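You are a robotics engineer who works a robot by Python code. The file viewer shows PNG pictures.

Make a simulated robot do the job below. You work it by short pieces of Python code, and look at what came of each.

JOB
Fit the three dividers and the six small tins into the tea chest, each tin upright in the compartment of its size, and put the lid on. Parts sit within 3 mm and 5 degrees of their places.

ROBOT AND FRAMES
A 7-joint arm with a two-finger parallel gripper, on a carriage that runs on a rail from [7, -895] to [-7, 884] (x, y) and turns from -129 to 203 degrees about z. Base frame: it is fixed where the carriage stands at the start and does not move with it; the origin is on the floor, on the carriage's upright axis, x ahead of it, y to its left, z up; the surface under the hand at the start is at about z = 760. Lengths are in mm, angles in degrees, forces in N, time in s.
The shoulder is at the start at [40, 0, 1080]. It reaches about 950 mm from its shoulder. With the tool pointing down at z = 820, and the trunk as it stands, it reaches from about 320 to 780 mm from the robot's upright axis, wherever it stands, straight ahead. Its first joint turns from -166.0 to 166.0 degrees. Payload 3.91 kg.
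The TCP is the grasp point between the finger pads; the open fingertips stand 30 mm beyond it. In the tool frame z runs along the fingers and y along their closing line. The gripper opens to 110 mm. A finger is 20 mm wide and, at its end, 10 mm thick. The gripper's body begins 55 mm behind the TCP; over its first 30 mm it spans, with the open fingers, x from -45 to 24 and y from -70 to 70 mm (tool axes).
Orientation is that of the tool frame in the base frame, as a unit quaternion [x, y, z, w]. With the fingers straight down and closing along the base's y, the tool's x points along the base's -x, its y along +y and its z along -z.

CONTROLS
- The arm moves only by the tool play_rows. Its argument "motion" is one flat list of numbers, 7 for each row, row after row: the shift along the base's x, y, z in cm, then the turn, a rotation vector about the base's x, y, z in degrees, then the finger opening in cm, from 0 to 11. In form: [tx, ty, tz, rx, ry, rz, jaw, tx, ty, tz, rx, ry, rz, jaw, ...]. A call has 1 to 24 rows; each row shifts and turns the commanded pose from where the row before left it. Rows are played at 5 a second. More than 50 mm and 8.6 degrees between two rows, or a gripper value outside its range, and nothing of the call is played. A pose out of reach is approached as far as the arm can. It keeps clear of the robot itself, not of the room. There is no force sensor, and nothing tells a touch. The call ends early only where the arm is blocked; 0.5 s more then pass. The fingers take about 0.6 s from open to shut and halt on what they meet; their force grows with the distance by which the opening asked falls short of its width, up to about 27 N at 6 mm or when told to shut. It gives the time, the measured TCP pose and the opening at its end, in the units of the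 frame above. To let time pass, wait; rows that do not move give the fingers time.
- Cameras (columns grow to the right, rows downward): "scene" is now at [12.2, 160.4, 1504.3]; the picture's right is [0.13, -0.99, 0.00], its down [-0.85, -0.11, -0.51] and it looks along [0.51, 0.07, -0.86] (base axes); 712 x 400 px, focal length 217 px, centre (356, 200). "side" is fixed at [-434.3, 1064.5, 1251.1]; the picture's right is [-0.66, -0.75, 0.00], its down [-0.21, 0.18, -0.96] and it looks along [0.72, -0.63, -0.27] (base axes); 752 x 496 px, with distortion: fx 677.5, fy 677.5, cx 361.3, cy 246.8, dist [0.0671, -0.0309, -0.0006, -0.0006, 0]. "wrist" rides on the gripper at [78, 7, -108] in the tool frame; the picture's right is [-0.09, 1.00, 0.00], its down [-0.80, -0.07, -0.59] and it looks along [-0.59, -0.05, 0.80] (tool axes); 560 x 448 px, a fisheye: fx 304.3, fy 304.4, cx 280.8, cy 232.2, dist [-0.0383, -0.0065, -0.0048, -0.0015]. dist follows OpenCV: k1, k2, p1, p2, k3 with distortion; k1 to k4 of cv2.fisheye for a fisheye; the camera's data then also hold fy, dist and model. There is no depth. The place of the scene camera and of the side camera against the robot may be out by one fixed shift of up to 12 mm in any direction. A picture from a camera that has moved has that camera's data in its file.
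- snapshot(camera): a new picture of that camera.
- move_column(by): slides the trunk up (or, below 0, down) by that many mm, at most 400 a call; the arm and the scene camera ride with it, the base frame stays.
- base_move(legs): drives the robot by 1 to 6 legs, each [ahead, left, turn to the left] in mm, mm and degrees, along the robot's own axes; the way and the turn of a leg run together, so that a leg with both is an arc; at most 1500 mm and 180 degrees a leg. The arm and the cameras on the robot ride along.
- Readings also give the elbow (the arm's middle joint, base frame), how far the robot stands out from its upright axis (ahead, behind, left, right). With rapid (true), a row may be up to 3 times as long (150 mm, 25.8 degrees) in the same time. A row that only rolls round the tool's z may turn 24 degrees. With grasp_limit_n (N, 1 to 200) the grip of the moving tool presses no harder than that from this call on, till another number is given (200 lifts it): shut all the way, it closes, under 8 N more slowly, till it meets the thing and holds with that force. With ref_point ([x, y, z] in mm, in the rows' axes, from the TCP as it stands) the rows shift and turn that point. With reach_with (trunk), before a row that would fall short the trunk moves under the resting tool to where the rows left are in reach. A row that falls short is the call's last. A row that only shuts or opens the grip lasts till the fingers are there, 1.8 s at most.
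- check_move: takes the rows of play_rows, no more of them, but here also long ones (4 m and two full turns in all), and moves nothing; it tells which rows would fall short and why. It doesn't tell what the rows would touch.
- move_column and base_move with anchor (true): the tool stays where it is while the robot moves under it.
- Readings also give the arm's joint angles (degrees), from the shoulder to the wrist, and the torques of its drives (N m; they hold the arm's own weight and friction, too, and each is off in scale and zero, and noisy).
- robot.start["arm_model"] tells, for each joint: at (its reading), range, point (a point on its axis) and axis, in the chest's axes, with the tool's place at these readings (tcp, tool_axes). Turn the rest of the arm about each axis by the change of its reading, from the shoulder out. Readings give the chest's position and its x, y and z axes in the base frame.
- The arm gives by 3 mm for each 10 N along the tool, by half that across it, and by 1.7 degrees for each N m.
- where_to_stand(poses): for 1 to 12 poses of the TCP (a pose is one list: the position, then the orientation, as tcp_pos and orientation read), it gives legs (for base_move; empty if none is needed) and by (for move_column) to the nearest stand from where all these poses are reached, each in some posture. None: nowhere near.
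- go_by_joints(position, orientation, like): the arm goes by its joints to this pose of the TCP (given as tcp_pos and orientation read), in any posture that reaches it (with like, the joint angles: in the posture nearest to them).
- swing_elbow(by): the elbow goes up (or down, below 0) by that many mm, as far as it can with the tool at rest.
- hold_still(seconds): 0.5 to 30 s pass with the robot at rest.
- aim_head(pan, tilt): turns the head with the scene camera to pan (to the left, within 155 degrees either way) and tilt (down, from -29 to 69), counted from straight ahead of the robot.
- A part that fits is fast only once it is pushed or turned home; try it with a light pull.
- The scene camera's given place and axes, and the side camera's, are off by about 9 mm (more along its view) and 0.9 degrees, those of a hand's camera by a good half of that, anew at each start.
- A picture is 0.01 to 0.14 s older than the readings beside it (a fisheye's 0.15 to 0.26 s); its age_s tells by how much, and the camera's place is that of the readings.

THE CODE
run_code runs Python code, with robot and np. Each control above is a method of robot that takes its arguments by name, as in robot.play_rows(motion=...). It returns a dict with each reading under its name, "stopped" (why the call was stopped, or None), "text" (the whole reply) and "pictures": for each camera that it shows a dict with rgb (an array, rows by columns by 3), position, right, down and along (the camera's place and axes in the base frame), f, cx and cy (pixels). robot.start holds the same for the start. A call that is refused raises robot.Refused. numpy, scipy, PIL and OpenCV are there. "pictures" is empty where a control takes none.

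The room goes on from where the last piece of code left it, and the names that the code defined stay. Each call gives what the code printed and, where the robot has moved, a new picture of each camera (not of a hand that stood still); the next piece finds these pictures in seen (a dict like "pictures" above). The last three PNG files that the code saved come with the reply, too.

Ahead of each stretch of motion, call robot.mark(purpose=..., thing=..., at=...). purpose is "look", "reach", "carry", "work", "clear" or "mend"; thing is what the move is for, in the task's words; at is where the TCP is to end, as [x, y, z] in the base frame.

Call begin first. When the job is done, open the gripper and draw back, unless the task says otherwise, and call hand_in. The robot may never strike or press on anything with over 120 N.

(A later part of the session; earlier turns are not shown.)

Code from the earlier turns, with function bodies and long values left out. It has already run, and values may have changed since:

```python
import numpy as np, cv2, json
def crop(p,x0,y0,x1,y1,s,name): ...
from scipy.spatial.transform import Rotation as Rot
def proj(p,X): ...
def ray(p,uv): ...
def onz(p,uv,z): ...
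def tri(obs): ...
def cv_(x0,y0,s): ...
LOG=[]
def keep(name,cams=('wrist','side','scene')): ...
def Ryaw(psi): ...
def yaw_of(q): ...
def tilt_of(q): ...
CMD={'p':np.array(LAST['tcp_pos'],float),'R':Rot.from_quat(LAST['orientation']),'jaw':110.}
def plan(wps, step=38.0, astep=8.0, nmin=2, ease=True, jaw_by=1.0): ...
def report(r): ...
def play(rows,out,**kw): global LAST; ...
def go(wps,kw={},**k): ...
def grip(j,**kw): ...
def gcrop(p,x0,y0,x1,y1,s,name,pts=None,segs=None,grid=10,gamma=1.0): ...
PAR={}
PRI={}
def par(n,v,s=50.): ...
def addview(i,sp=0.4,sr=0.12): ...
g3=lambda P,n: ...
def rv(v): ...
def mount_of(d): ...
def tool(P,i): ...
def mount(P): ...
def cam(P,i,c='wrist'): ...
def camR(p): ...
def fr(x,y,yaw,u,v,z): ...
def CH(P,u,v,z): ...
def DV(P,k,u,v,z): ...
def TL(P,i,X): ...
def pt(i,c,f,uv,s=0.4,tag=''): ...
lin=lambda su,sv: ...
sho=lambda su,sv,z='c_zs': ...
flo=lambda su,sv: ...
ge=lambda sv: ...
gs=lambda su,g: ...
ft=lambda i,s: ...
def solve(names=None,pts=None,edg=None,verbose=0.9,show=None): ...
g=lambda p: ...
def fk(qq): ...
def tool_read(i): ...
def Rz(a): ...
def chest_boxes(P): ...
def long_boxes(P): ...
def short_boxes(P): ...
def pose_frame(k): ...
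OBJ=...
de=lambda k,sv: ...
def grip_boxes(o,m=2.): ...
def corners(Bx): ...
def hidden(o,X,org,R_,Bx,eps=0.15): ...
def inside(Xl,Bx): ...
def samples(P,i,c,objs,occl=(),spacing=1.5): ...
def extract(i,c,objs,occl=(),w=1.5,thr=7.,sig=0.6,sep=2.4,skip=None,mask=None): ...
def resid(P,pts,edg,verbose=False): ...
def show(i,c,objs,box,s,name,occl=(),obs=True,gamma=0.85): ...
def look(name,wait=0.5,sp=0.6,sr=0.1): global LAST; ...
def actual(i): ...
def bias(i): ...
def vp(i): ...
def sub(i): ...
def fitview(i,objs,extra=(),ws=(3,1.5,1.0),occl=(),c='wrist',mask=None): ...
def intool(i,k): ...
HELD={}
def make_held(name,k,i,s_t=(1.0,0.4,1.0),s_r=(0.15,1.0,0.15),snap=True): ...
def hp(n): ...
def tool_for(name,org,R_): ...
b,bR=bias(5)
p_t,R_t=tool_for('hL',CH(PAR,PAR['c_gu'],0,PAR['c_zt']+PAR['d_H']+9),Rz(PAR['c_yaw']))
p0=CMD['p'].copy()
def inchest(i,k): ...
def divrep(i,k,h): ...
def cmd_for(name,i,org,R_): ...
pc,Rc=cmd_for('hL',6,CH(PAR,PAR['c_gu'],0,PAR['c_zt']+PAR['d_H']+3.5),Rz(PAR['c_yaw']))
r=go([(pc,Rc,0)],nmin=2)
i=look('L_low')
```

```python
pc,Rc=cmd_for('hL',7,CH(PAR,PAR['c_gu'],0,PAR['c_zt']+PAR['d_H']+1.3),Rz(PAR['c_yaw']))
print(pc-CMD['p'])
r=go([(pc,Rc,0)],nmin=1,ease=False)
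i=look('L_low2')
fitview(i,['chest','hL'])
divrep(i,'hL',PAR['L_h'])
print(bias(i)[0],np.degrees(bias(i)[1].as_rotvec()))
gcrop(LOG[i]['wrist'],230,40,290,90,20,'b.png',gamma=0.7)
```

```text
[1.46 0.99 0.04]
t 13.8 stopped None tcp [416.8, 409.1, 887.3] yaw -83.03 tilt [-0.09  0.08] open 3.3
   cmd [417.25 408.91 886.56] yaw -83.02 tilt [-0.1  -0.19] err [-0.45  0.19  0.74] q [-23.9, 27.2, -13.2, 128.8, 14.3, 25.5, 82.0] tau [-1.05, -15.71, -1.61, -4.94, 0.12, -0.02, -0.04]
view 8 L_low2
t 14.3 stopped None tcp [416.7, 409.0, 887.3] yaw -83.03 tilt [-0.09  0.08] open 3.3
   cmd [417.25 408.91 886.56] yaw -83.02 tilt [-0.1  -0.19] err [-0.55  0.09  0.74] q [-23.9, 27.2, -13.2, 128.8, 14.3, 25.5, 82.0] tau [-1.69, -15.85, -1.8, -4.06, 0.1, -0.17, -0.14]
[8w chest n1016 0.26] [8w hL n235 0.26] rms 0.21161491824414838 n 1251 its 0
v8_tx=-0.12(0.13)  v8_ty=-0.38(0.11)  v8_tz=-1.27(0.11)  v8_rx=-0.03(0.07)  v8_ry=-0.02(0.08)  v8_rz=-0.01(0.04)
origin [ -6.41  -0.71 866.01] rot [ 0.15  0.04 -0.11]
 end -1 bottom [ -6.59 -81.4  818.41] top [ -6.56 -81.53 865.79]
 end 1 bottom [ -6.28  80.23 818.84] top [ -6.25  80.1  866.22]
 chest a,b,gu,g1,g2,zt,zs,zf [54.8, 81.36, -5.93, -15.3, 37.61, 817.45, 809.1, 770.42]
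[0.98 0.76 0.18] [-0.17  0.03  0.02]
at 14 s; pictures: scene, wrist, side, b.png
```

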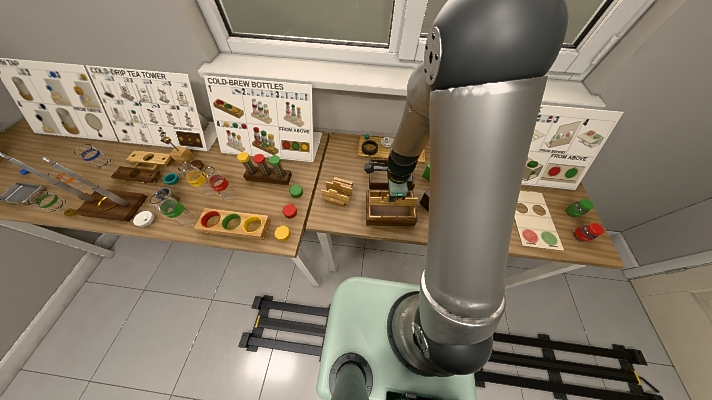

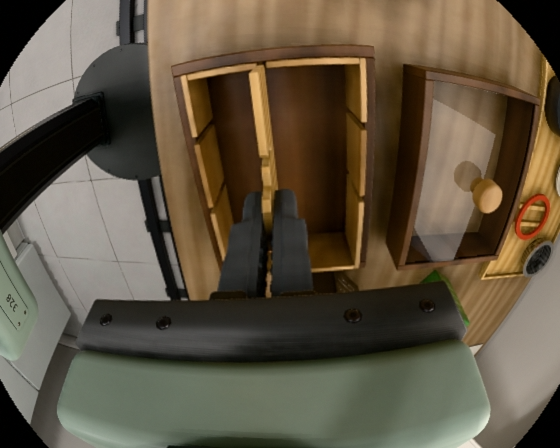

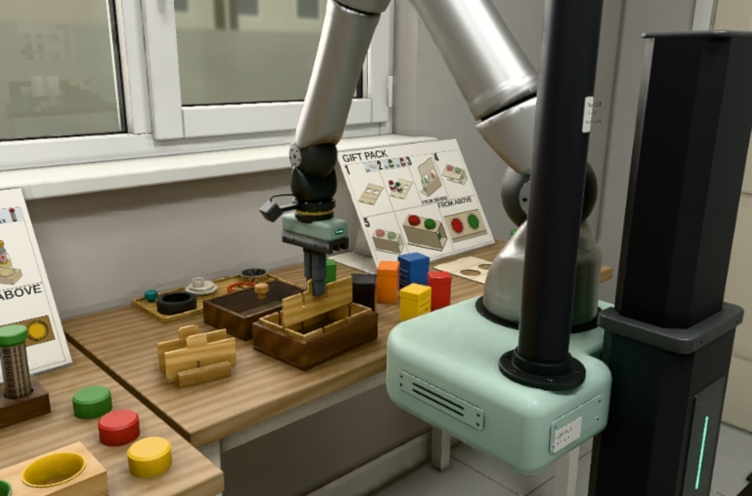

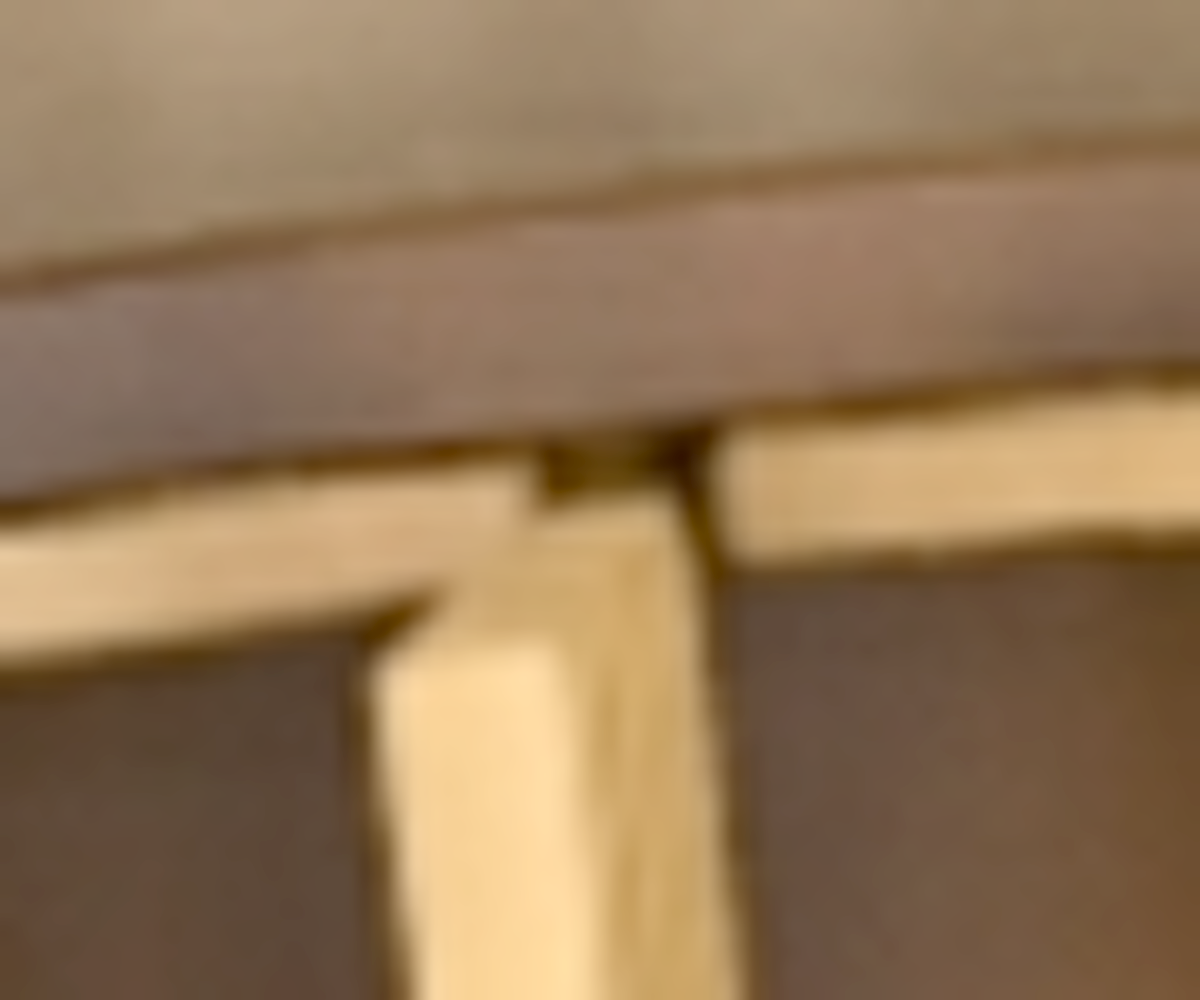

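```python
Rch=Rz(PAR['c_yaw'])
r=go([(CMD['p']+Rch@[0.2,0.3,-6],CMD['R'],0)],nmin=3,ease=False)
i=look('L_in1')
fitview(i,['chest','hL'])
divrep(i,'hL',PAR['L_h'])
print(bias(i)[0],np.degrees(bias(i)[1].as_rotvec()))
gcrop(LOG[i]['wrist'],230,40,290,90,20,'b.png',gamma=0.7)
show(i,'side',['chest','hL'],(245,260,385,375),10,'a.png')
```

```text
t 15.4 stopped None tcp [415.9, 410.0, 879.5] yaw -83.03 tilt [-0.09  0.08] open 3.3
   cmd [417.41 409.23 880.56] yaw -83.02 tilt [-0.1  -0.19] err [-1.51  0.77 -1.06] q [-23.6, 28.2, -12.8, 128.6, 14.7, 24.7, 81.7] tau [-0.77, -15.69, -1.66, -4.01, 0.19, -0.19, -0.11]
view 9 L_in1
t 15.9 stopped None tcp [415.8, 409.9, 879.5] yaw -83.03 tilt [-0.09  0.08] open 3.3
   cmd [417.41 409.23 880.56] yaw -83.02 tilt [-0.1  -0.19] err [-1.61  0.67 -1.06] q [-23.6, 28.1, -12.8, 128.6, 14.7, 24.6, 81.7] tau [-1.65, -16.44, -2.2, -4.58, 0.06, -0.07, -0.14]
[9w chest n1030 0.27] [9w hL n234 0.26] rms 0.2100630667961059 n 1264 its 0
v9_tx=0.74(0.12)  v9_ty=-0.39(0.11)  v9_tz=-0.17(0.11)  v9_rx=-0.05(0.07)  v9_ry=-0.09(0.07)  v9_rz=0.02(0.04)
origin [ -5.57  -0.13 859.71] rot [ 0.13  0.05 -0.13]
 end -1 bottom [ -5.79 -80.84 812.15] top [ -5.75 -80.94 859.53]
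 end 1 bottom [ -5.42  80.8  812.51] top [ -5.38  80.69 859.89]
 chest a,b,gu,g1,g2,zt,zs,zf [54.8, 81.36, -5.93, -15.3, 37.61, 817.45, 809.1, 770.42]
[0.37 0.39 0.48] [-0.14  0.02  0.04]
box [245, 260, 385, 375] 10
at 16 s; pictures: scene, wrist, side, b.png, a.png
```

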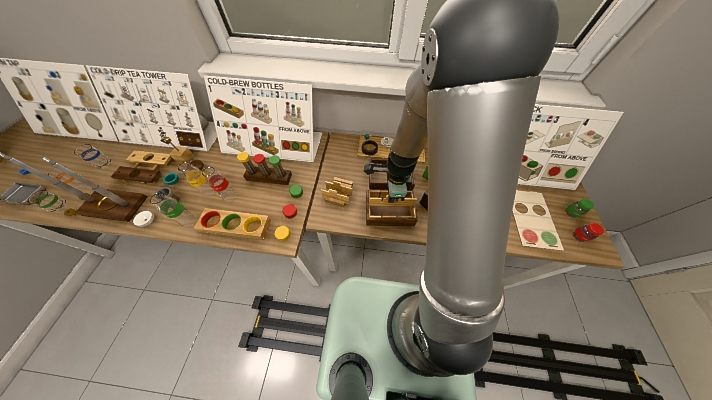

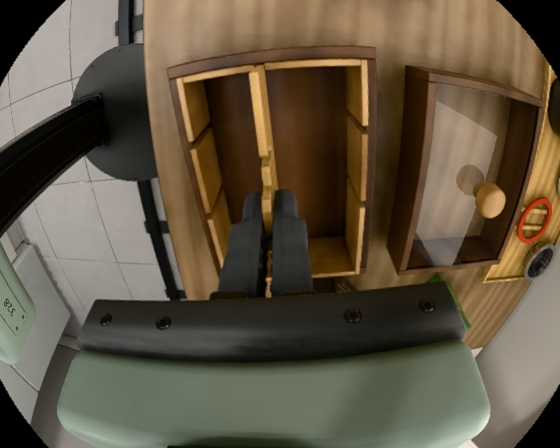

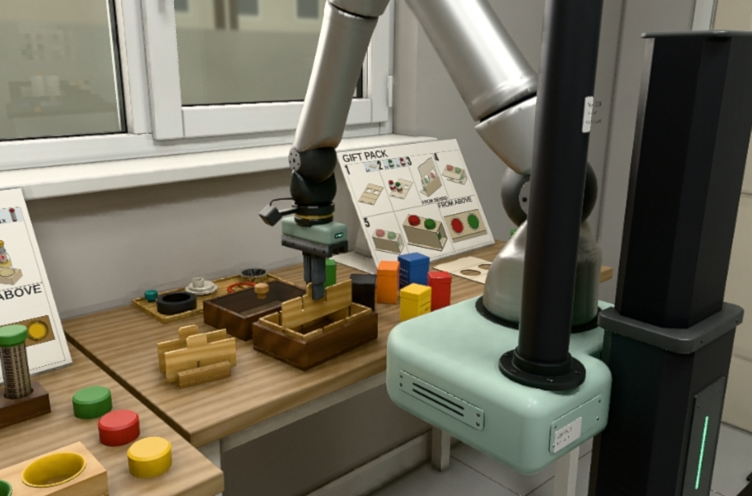

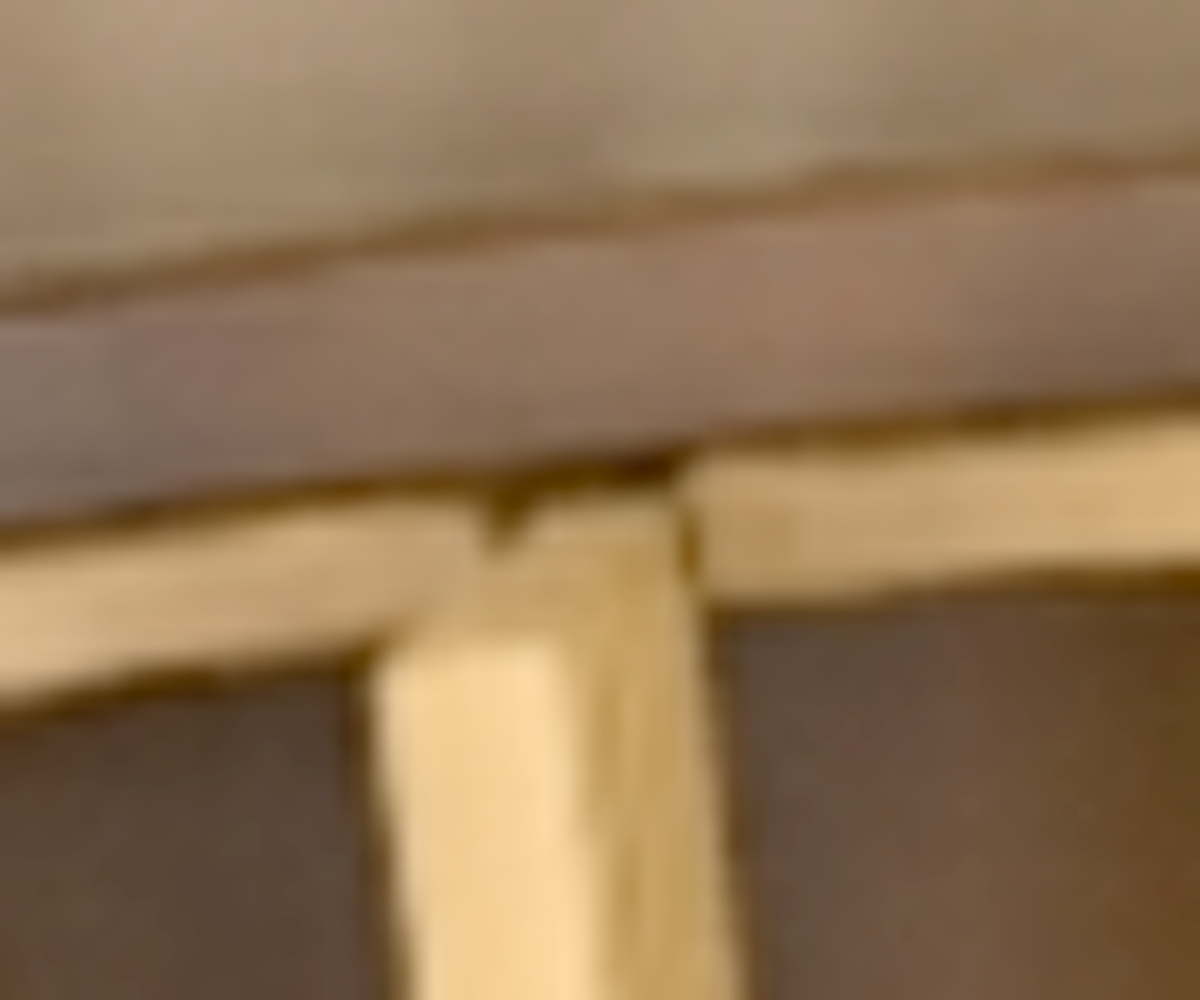

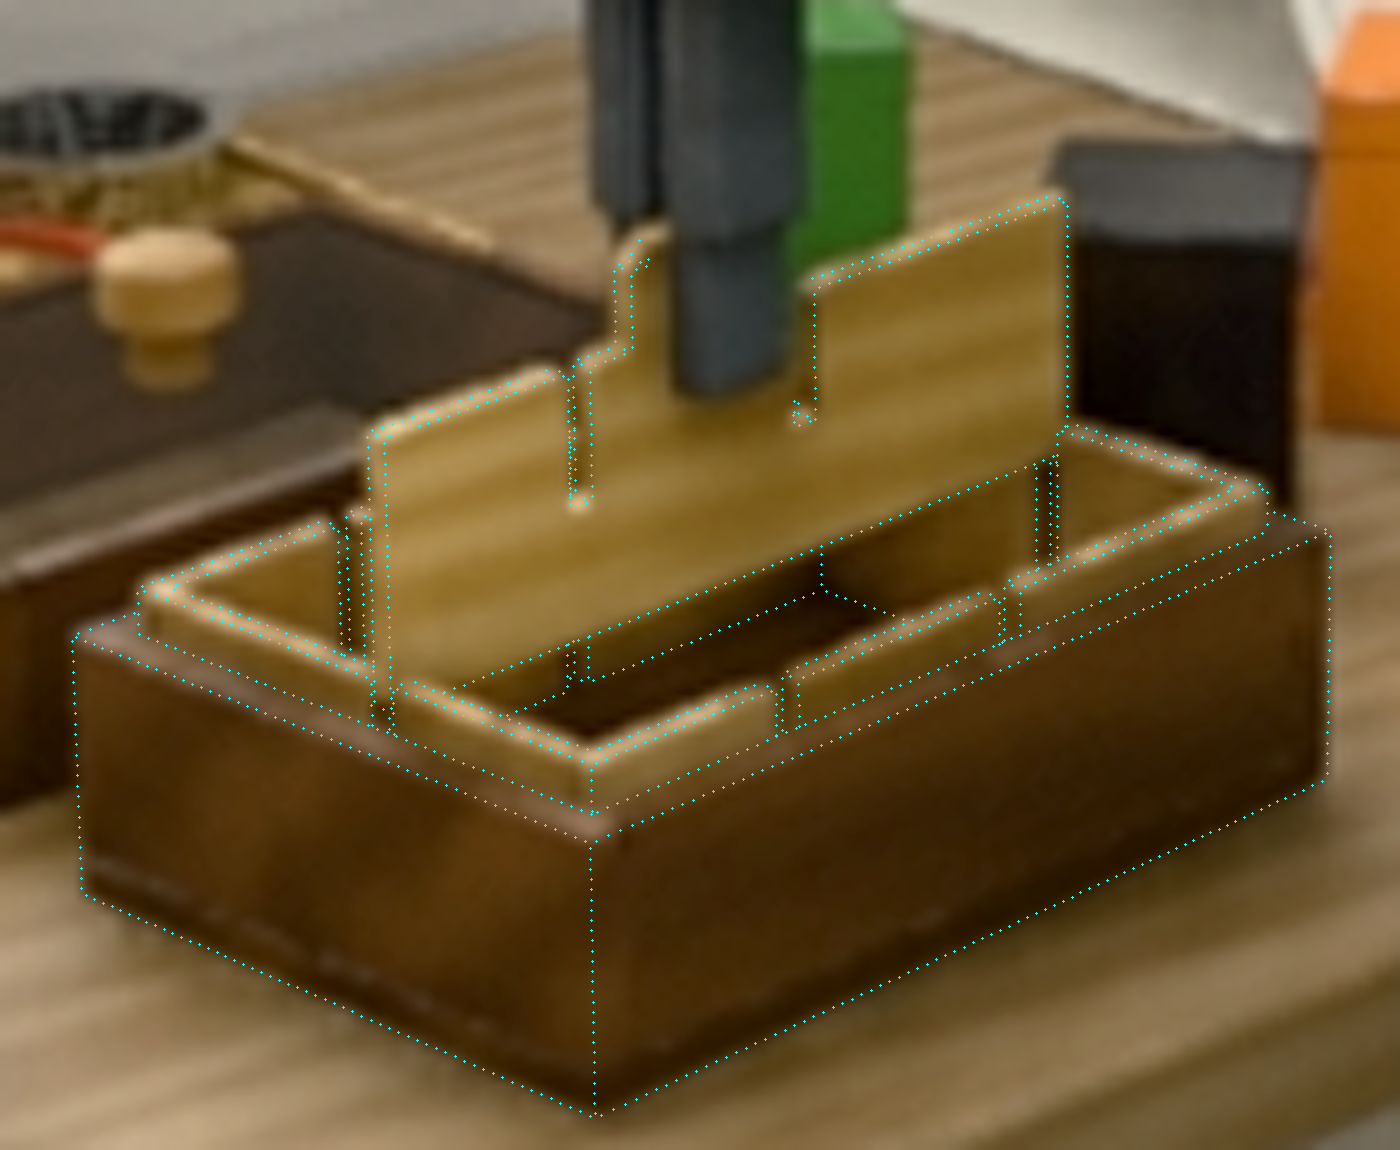

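```python
r=go([(CMD['p']+Rch@[-0.3,0.0,-10],CMD['R'],0)],nmin=3,ease=False)
if abs(r['tcp_pos'][2]-CMD['p'][2])<2.0:
    r=go([(CMD['p']+[0,0,-32.3],CMD['R'],0)],step=7)
i=look('L_seated')
fitview(i,['chest','hL'])
divrep(i,'hL',PAR['L_h'])
print(bias(i)[0],np.degrees(bias(i)[1].as_rotvec()))
show(i,'wrist',['chest','hL'],(120,20,420,300),4,'b.png',obs=False)
show(i,'side',['chest','hL'],(245,260,385,375),10,'a.png')
```

```text
t 16.8 stopped None tcp [415.8, 409.6, 869.2] yaw -83.03 tilt [-0.09  0.08] open 3.3
   cmd [417.11 409.2  870.56] yaw -83.02 tilt [-0.1  -0.19] err [-1.31  0.4  -1.36] q [-22.9, 29.6, -12.0, 128.7, 15.4, 23.1, 81.0] tau [-1.12, -16.5, -1.64, -3.94, 0.18, -0.17, -0.09]
t 18.1 stopped None tcp [417.2, 408.7, 837.3] yaw -83.03 tilt [-0.33  0.14] open 3.3
   cmd [417.11 409.2  838.26] yaw -83.02 tilt [-0.1  -0.19] err [ 0.09 -0.5  -0.96] q [-20.6, 34.4, -9.5, 128.1, 17.4, 18.9, 79.1] tau [-2.33, -16.23, -2.99, -4.09, -0.18, -0.86, 0.05]
view 10 L_seated
t 18.6 stopped None tcp [417.3, 408.5, 837.3] yaw -83.03 tilt [-0.25  0.07] open 3.3
   cmd [417.11 409.2  838.26] yaw -83.02 tilt [-0.1  -0.19] err [ 0.19 -0.7  -0.96] q [-20.6, 34.4, -9.5, 128.2, 17.3, 18.9, 79.1] tau [-0.41, -17.06, -1.96, -4.62, 0.06, -0.69, -0.11]
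[10w chest n1160 0.30] [10w hL n160 0.25] rms 0.2138005839279761 n 1320 its 1
v10_tx=-0.38(0.07)  v10_ty=-0.05(0.06)  v10_tz=0.06(0.08)  v10_rx=-0.04(0.07)  v10_ry=0.02(0.07)  v10_rz=0.06(0.03)
origin [ -5.56  -0.66 817.19] rot [ 0.18  0.23 -0.1 ]
 end -1 bottom [ -5.89 -81.33 769.56] top [ -5.7  -81.48 816.94]
 end 1 bottom [ -5.62  80.31 770.07] top [ -5.42  80.16 817.45]
 chest a,b,gu,g1,g2,zt,zs,zf [54.8, 81.36, -5.93, -15.3, 37.61, 817.45, 809.1, 770.42]
[-0.06  0.89  0.69] [-0.17 -0.17  0.01]
box [120, 20, 420, 300] 4
box [245, 260, 385, 375] 10
at 19 s; pictures: scene, wrist, side, b.png, a.png
```

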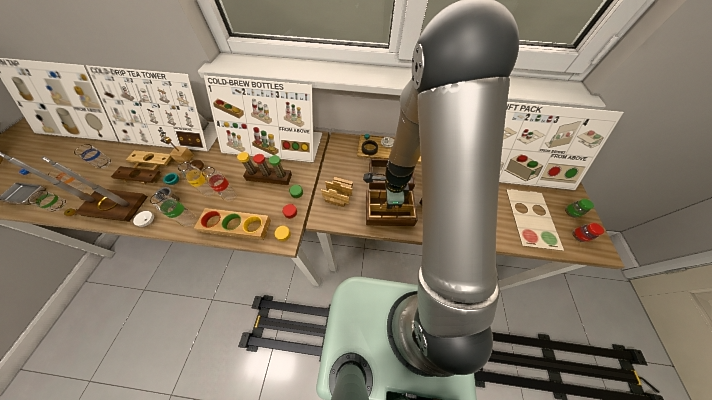

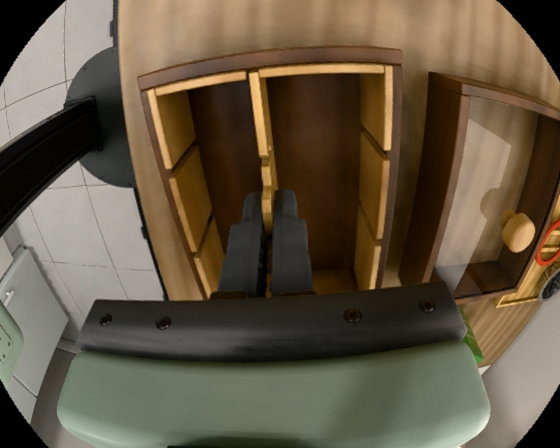

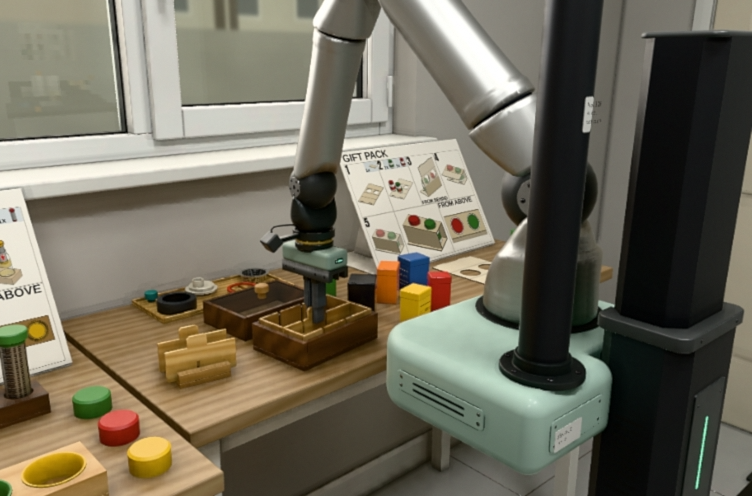

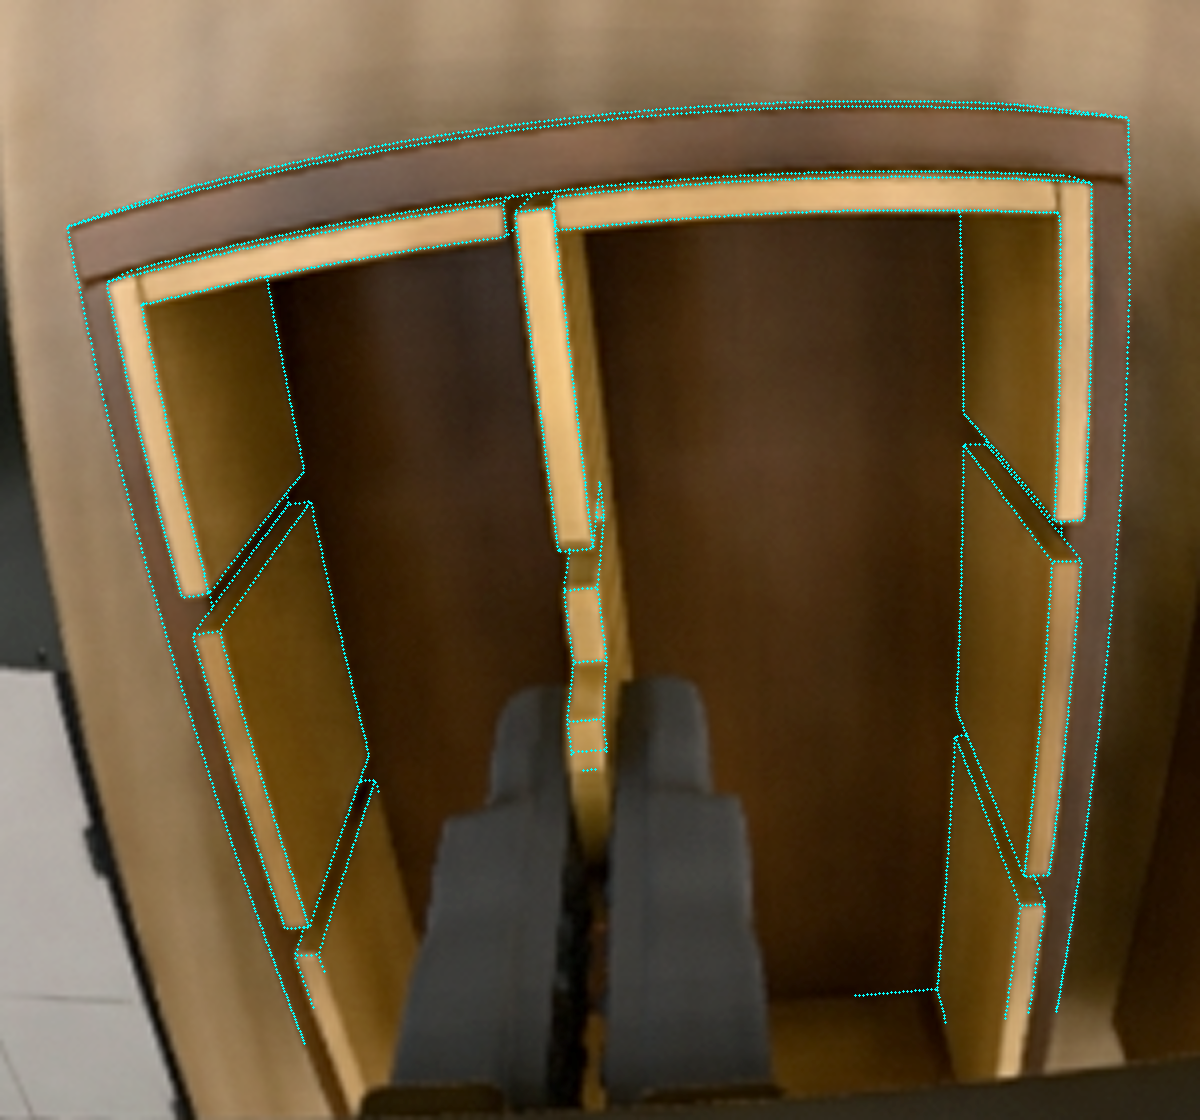

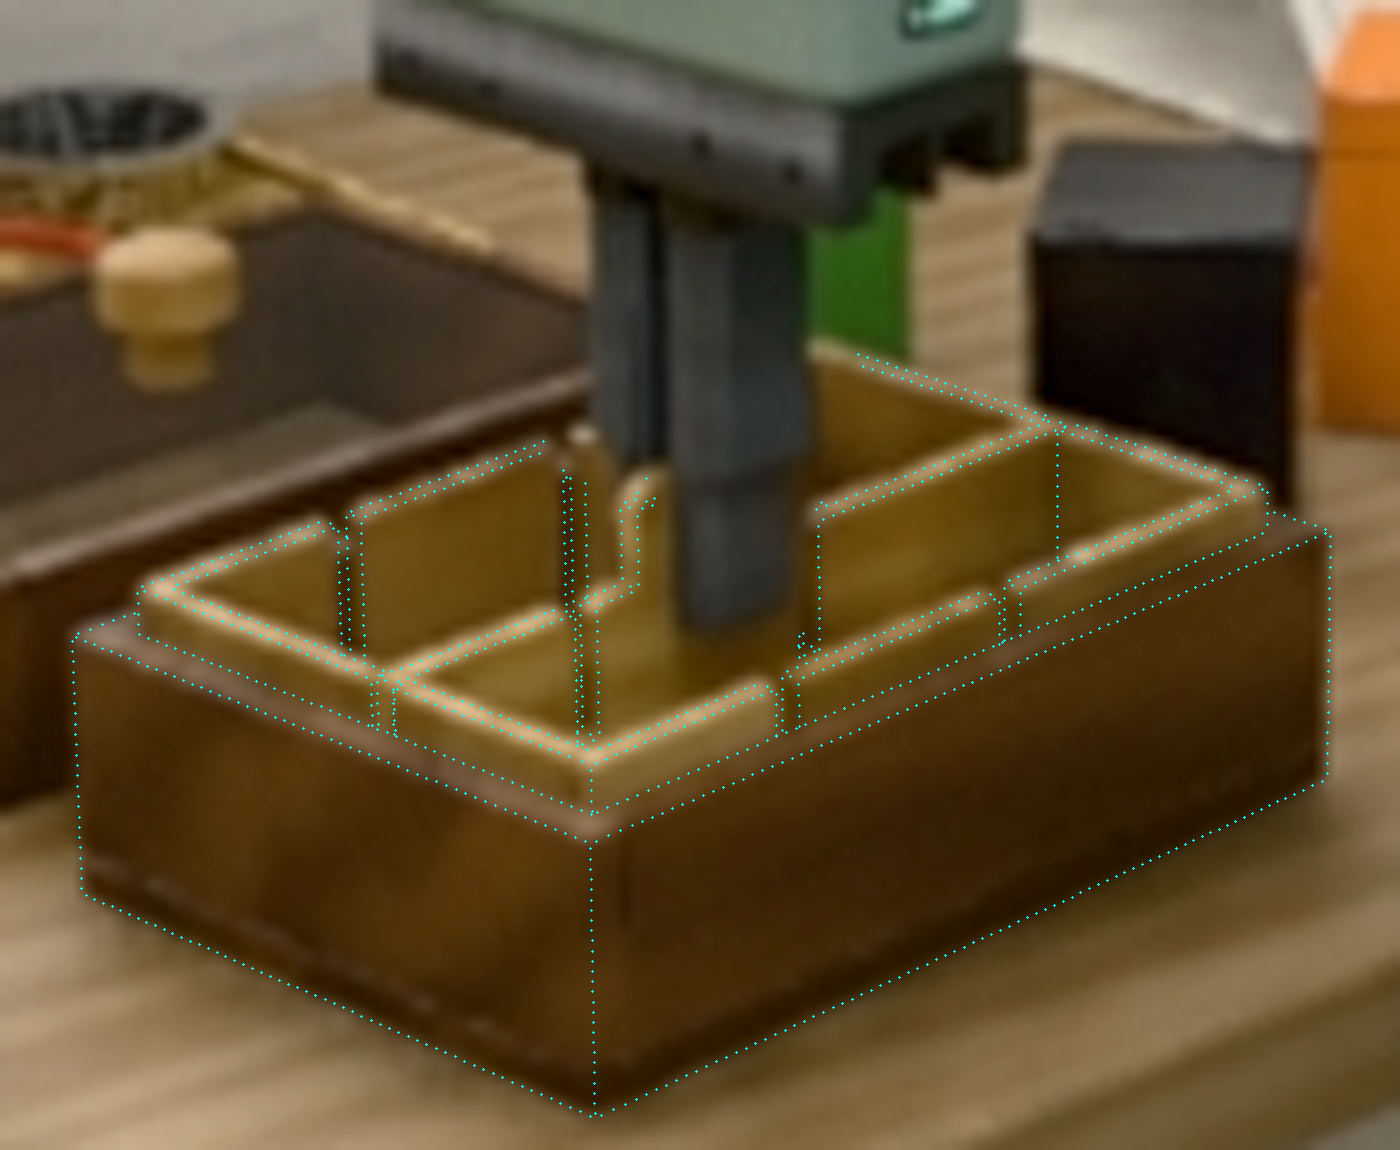

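```python
r=go([(CMD['p']+[0,0,-1.5],CMD['R'],0)],nmin=1,ease=False)
robot.mark(purpose='clear',thing='long divider',at=[float(x) for x in CMD['p']+[0,0,45]])
r=grip(20)
BI=np.array([0.4,0.1,0.7]); BR=Rot.from_rotvec(np.radians([-0.12,0.03,0.03]))
tgt=DV(PAR,'M',0,-11,PAR['M_zt']+16); psi=PAR['M_yaw']-90; print(tgt,psi)
robot.mark(purpose='reach',thing='short divider',at=[float(x) for x in tgt])
p0=CMD['p'].copy(); Rg=BR*Ryaw(psi)
r=go([(p0+[0,0,32],CMD['R'],20),(p0+[8,25,52],BR*Ryaw(-85),20),(tgt+BI+[-6,-20,58],Rg,20),(tgt+BI+[0,0,40],Rg,20),(tgt+BI,Rg,14)],step=30)
i=look('pregrasp_M')
fitview(i,['M','F'],occl=['rack'])
o,R_=intool(i,'M'); print(o); print(np.degrees(R_)); print(bias(i)[0],np.degrees(bias(i)[1].as_rotvec()))
show(i,'wrist',['M','F'],(130,60,370,300),5,'a.png',occl=['rack'],obs=False)
```

```text
t 19.0 stopped None tcp [417.2, 408.5, 837.3] yaw -83.03 tilt [-0.25  0.07] open 3.3
   cmd [417.11 409.2  836.76] yaw -83.02 tilt [-0.1  -0.19] err [ 0.09 -0.7   0.54] q [-20.6, 34.4, -9.5, 128.2, 17.4, 18.8, 79.1] tau [-2.47, -14.33, -2.12, -2.72, 0.22, -0.45, -0.03]
t 19.7 stopped None tcp [418.1, 408.2, 834.7] yaw -83.03 tilt [-0.25  0.07] open 20.5
   cmd [417.11 409.2  836.76] yaw -83.02 tilt [-0.1  -0.19] err [ 0.99 -1.   -2.06] q [-20.4, 34.7, -9.3, 128.2, 17.4, 18.5, 78.9] tau [-1.58, -17.42, -2.23, -3.05, 0.1, -0.01, 0.0]
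[475.62 593.88 831.68] -99.94033431590584
t 22.6 stopped None tcp [475.2, 594.8, 832.3] yaw -99.98 tilt [-0.16  0.01] open 14.4
   cmd [476.02 593.98 832.38] yaw -99.91 tilt [-0.03 -0.12] err [-0.82  0.82 -0.08] q [-43.1, 45.6, -15.1, 103.8, 20.1, 33.4, 115.1] tau [-0.89, -21.47, -2.57, -5.82, 0.09, -0.07, -0.07]
view 11 pregrasp_M
t 23.1 stopped None tcp [475.2, 594.8, 832.3] yaw -99.98 tilt [-0.16  0.01] open 14.4
   cmd [476.02 593.98 832.38] yaw -99.91 tilt [-0.03 -0.12] err [-0.82  0.82 -0.08] q [-43.1, 45.6, -15.1, 103.8, 20.1, 33.4, 115.1] tau [-1.45, -21.86, -3.1, -5.12, 0.11, -0.1, -0.13]
[11w M n237 0.32] [11w F n200 0.27] rms 0.2943123362354456 n 437 its 1
v11_tx=0.23(0.06)  v11_ty=-0.40(0.08)  v11_tz=0.50(0.16)  v11_rx=0.05(0.08)  v11_ry=-0.00(0.07)  v11_rz=0.11(0.06)
[10.69  0.14 17.73]
[[ -0.11  57.3    0.02]
 [ 57.3    0.11  -0.28]
 [ -0.28   0.02 -57.3 ]]
[ 0.4  -0.21 -1.03] [-0.16 -0.18 -0.08]
box [130, 60, 370, 300] 5
at 23 s; pictures: scene, wrist, side, a.png
```

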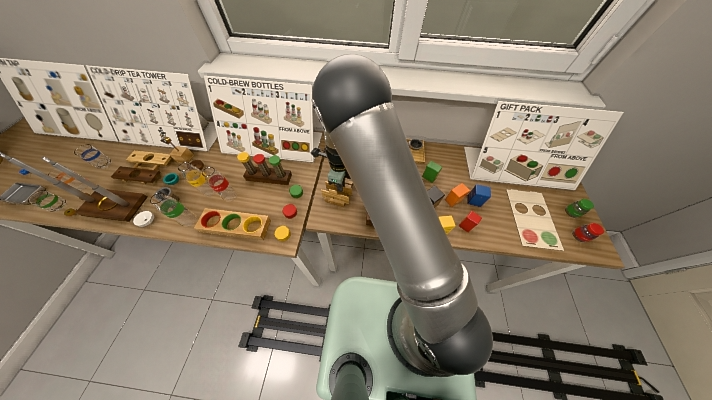

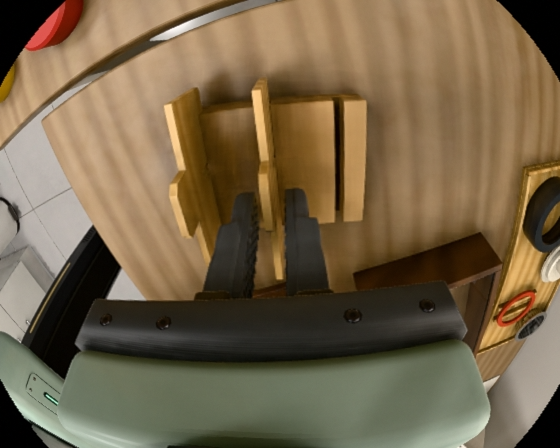

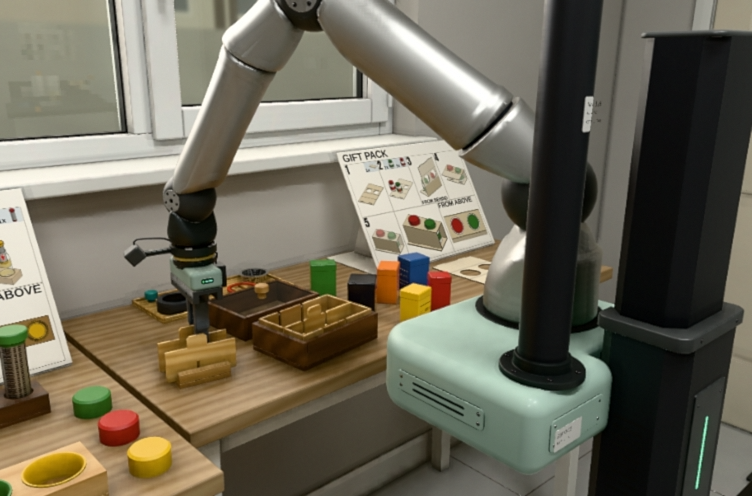

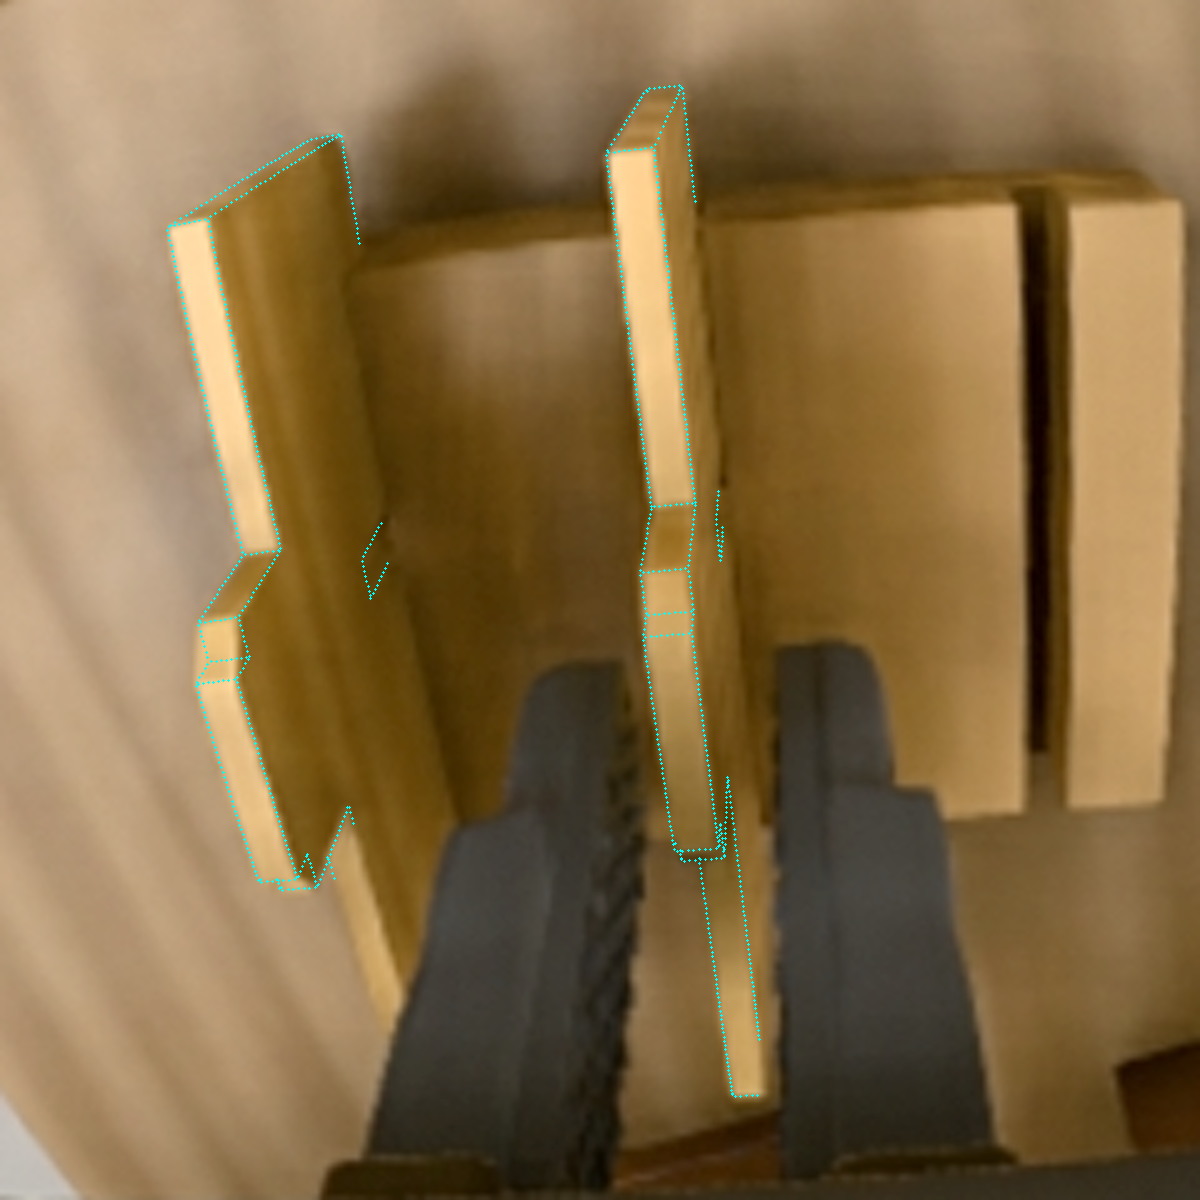

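```python
def make_placed(name,boxes,u,v,z,yaw,s=(0.5,0.5,0.7,0.3,0.7,0.2)):
    for n,val,sg in zip(('u','v','z','yaw','lean','pitch'),(u,v,z,yaw,0,0),s): par(f'{name}_{n}',val,sg)
    OBJ[name]=(lambda P,i,k=name:(CH(P,P[k+'_u'],P[k+'_v'],P['c_zt']+P[k+'_z']),Rz(P['c_yaw']+P[k+'_yaw'])@rv(np.array([P[k+'_pitch'],P[k+'_lean'],0]))),boxes)
def pp(k): return [f'{k}_{n}' for n in('u','v','z','yaw','lean','pitch')]
make_placed('cL',long_boxes,-5.8,-0.3,-0.2,0)
make_held('hM','M',11); PAR['hM_ty']=-0.22; PRI['hM_ty']=(-0.22,0.2)
r=grip(0)
assert 1.0<r['opening']<5
p_t,R_t=tool_for('hM',CH(PAR,0,PAR['c_g1'],PAR['c_zt']+PAR['d_H']+6),Rz(PAR['c_yaw']+90)); print(p_t,yaw_of(R_t.as_quat()))
robot.mark(purpose='carry',thing='short divider',at=[float(x) for x in p_t-[0,0,53]])
p0=CMD['p'].copy(); Rg=BR*R_t
r=go([(p0+[0,0,25],CMD['R'],0),(p0+[0,-3,70],CMD['R'],0),(p0+[-5,-30,82],BR*Ryaw(-88),0),(p_t+BI+[2,12,24],BR*Ryaw(3),0),(p_t+BI+[0,0,16],Rg,0)],step=30)
r=go([(p_t+BI,Rg,0)],step=7)
i=look('M_over_chest')
fitview(i,['chest','cL','hM'],extra=hp('hM')+pp('cL'))
divrep(i,'hM',PAR['S_h']); print(bias(i)[0],np.degrees(bias(i)[1].as_rotvec()))
show(i,'wrist',['chest','cL','hM'],(110,20,470,260),4,'a.png',obs=False)
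show(i,'side',['chest','cL','hM'],(245,260,385,375),10,'b.png')
```

```text
t 23.6 stopped None tcp [475.2, 594.8, 832.3] yaw -99.98 tilt [-0.16  0.01] open 3.5
   cmd [476.02 593.98 832.38] yaw -99.91 tilt [-0.03 -0.12] err [-0.82  0.82 -0.08] q [-43.1, 45.6, -15.1, 103.8, 20.1, 33.4, 115.1] tau [-0.97, -21.76, -2.43, -5.18, 0.09, -0.12, -0.07]
[435.77 387.58 888.57] 7.0299037808474605
t 27.5 stopped None tcp [435.3, 388.9, 903.5] yaw 7.00 tilt [-0.1  -0.24] open 3.5
   cmd [436.17 387.68 905.27] yaw 7.06 tilt [-0.03 -0.12] err [-0.87  1.22 -1.77] q [-3.4, 25.5, 6.3, 125.9, -5.7, 28.9, 6.9] tau [-1.64, -15.2, -1.23, -5.42, -0.02, -0.04, -0.03]
t 28.5 stopped None tcp [435.9, 385.8, 889.0] yaw 6.88 tilt [-0.1  -0.24] open 3.5
   cmd [436.17 387.68 889.27] yaw 7.06 tilt [-0.03 -0.12] err [-0.27 -1.88 -0.27] q [-3.7, 27.8, 5.8, 125.9, -6.2, 26.6, 7.2] tau [-1.13, -16.68, -0.7, -4.64, -0.01, -0.09, -0.03]
view 12 M_over_chest
t 29.0 stopped None tcp [435.7, 385.8, 889.1] yaw 6.88 tilt [-0.1  -0.24] open 3.5
   cmd [436.17 387.68 889.27] yaw 7.06 tilt [-0.03 -0.12] err [-0.47 -1.88 -0.17] q [-3.7, 27.8, 5.8, 125.9, -6.2, 26.7, 7.2] tau [-1.25, -16.8, -0.34, -4.42, 0.07, -0.04, -0.11]
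[12w chest n1105 0.34] [12w cL n316 0.29] [12w hM n201 0.26] rms 0.2228499284434577 n 1622 its 1
v12_tx=-0.06(0.12)  v12_ty=-0.28(0.15)  v12_tz=-0.68(0.10)  v12_rx=-0.01(0.08)  v12_ry=-0.02(0.07)  v12_rz=0.08(0.04)  hM_tx=10.67(0.18)  hM_ty=-0.21(0.07)  hM_tz=17.98(0.59)  hM_rx=-0.06(0.09)  hM_ry=0.03(0.36)  hM_rz=0.00(0.10)  cL_u=-5.69(0.17)  cL_v=-0.92(0.13)  cL_z=0.15(0.43)  cL_yaw=-0.05(0.10)  cL_lean=0.16(0.20)  cL_pitch=-0.12(0.17)
origin [ -0.15 -17.09 870.54] rot [-0.05  0.15 89.93]
 end -1 bottom [ 53.88 -17.26 823.1 ] top [ 53.94 -17.15 870.48]
 end 1 bottom [-54.29 -17.14 823.22] top [-54.24 -17.03 870.6 ]
 chest a,b,gu,g1,g2,zt,zs,zf [54.8, 81.36, -5.93, -15.3, 37.61, 817.45, 809.1, 770.42]
[0.35 1.86 0.75] [0.07 0.02 0.1 ]
box [110, 20, 470, 260] 4
box [245, 260, 385, 375] 10
at 29 s; pictures: scene, wrist, side, a.png, b.png
```

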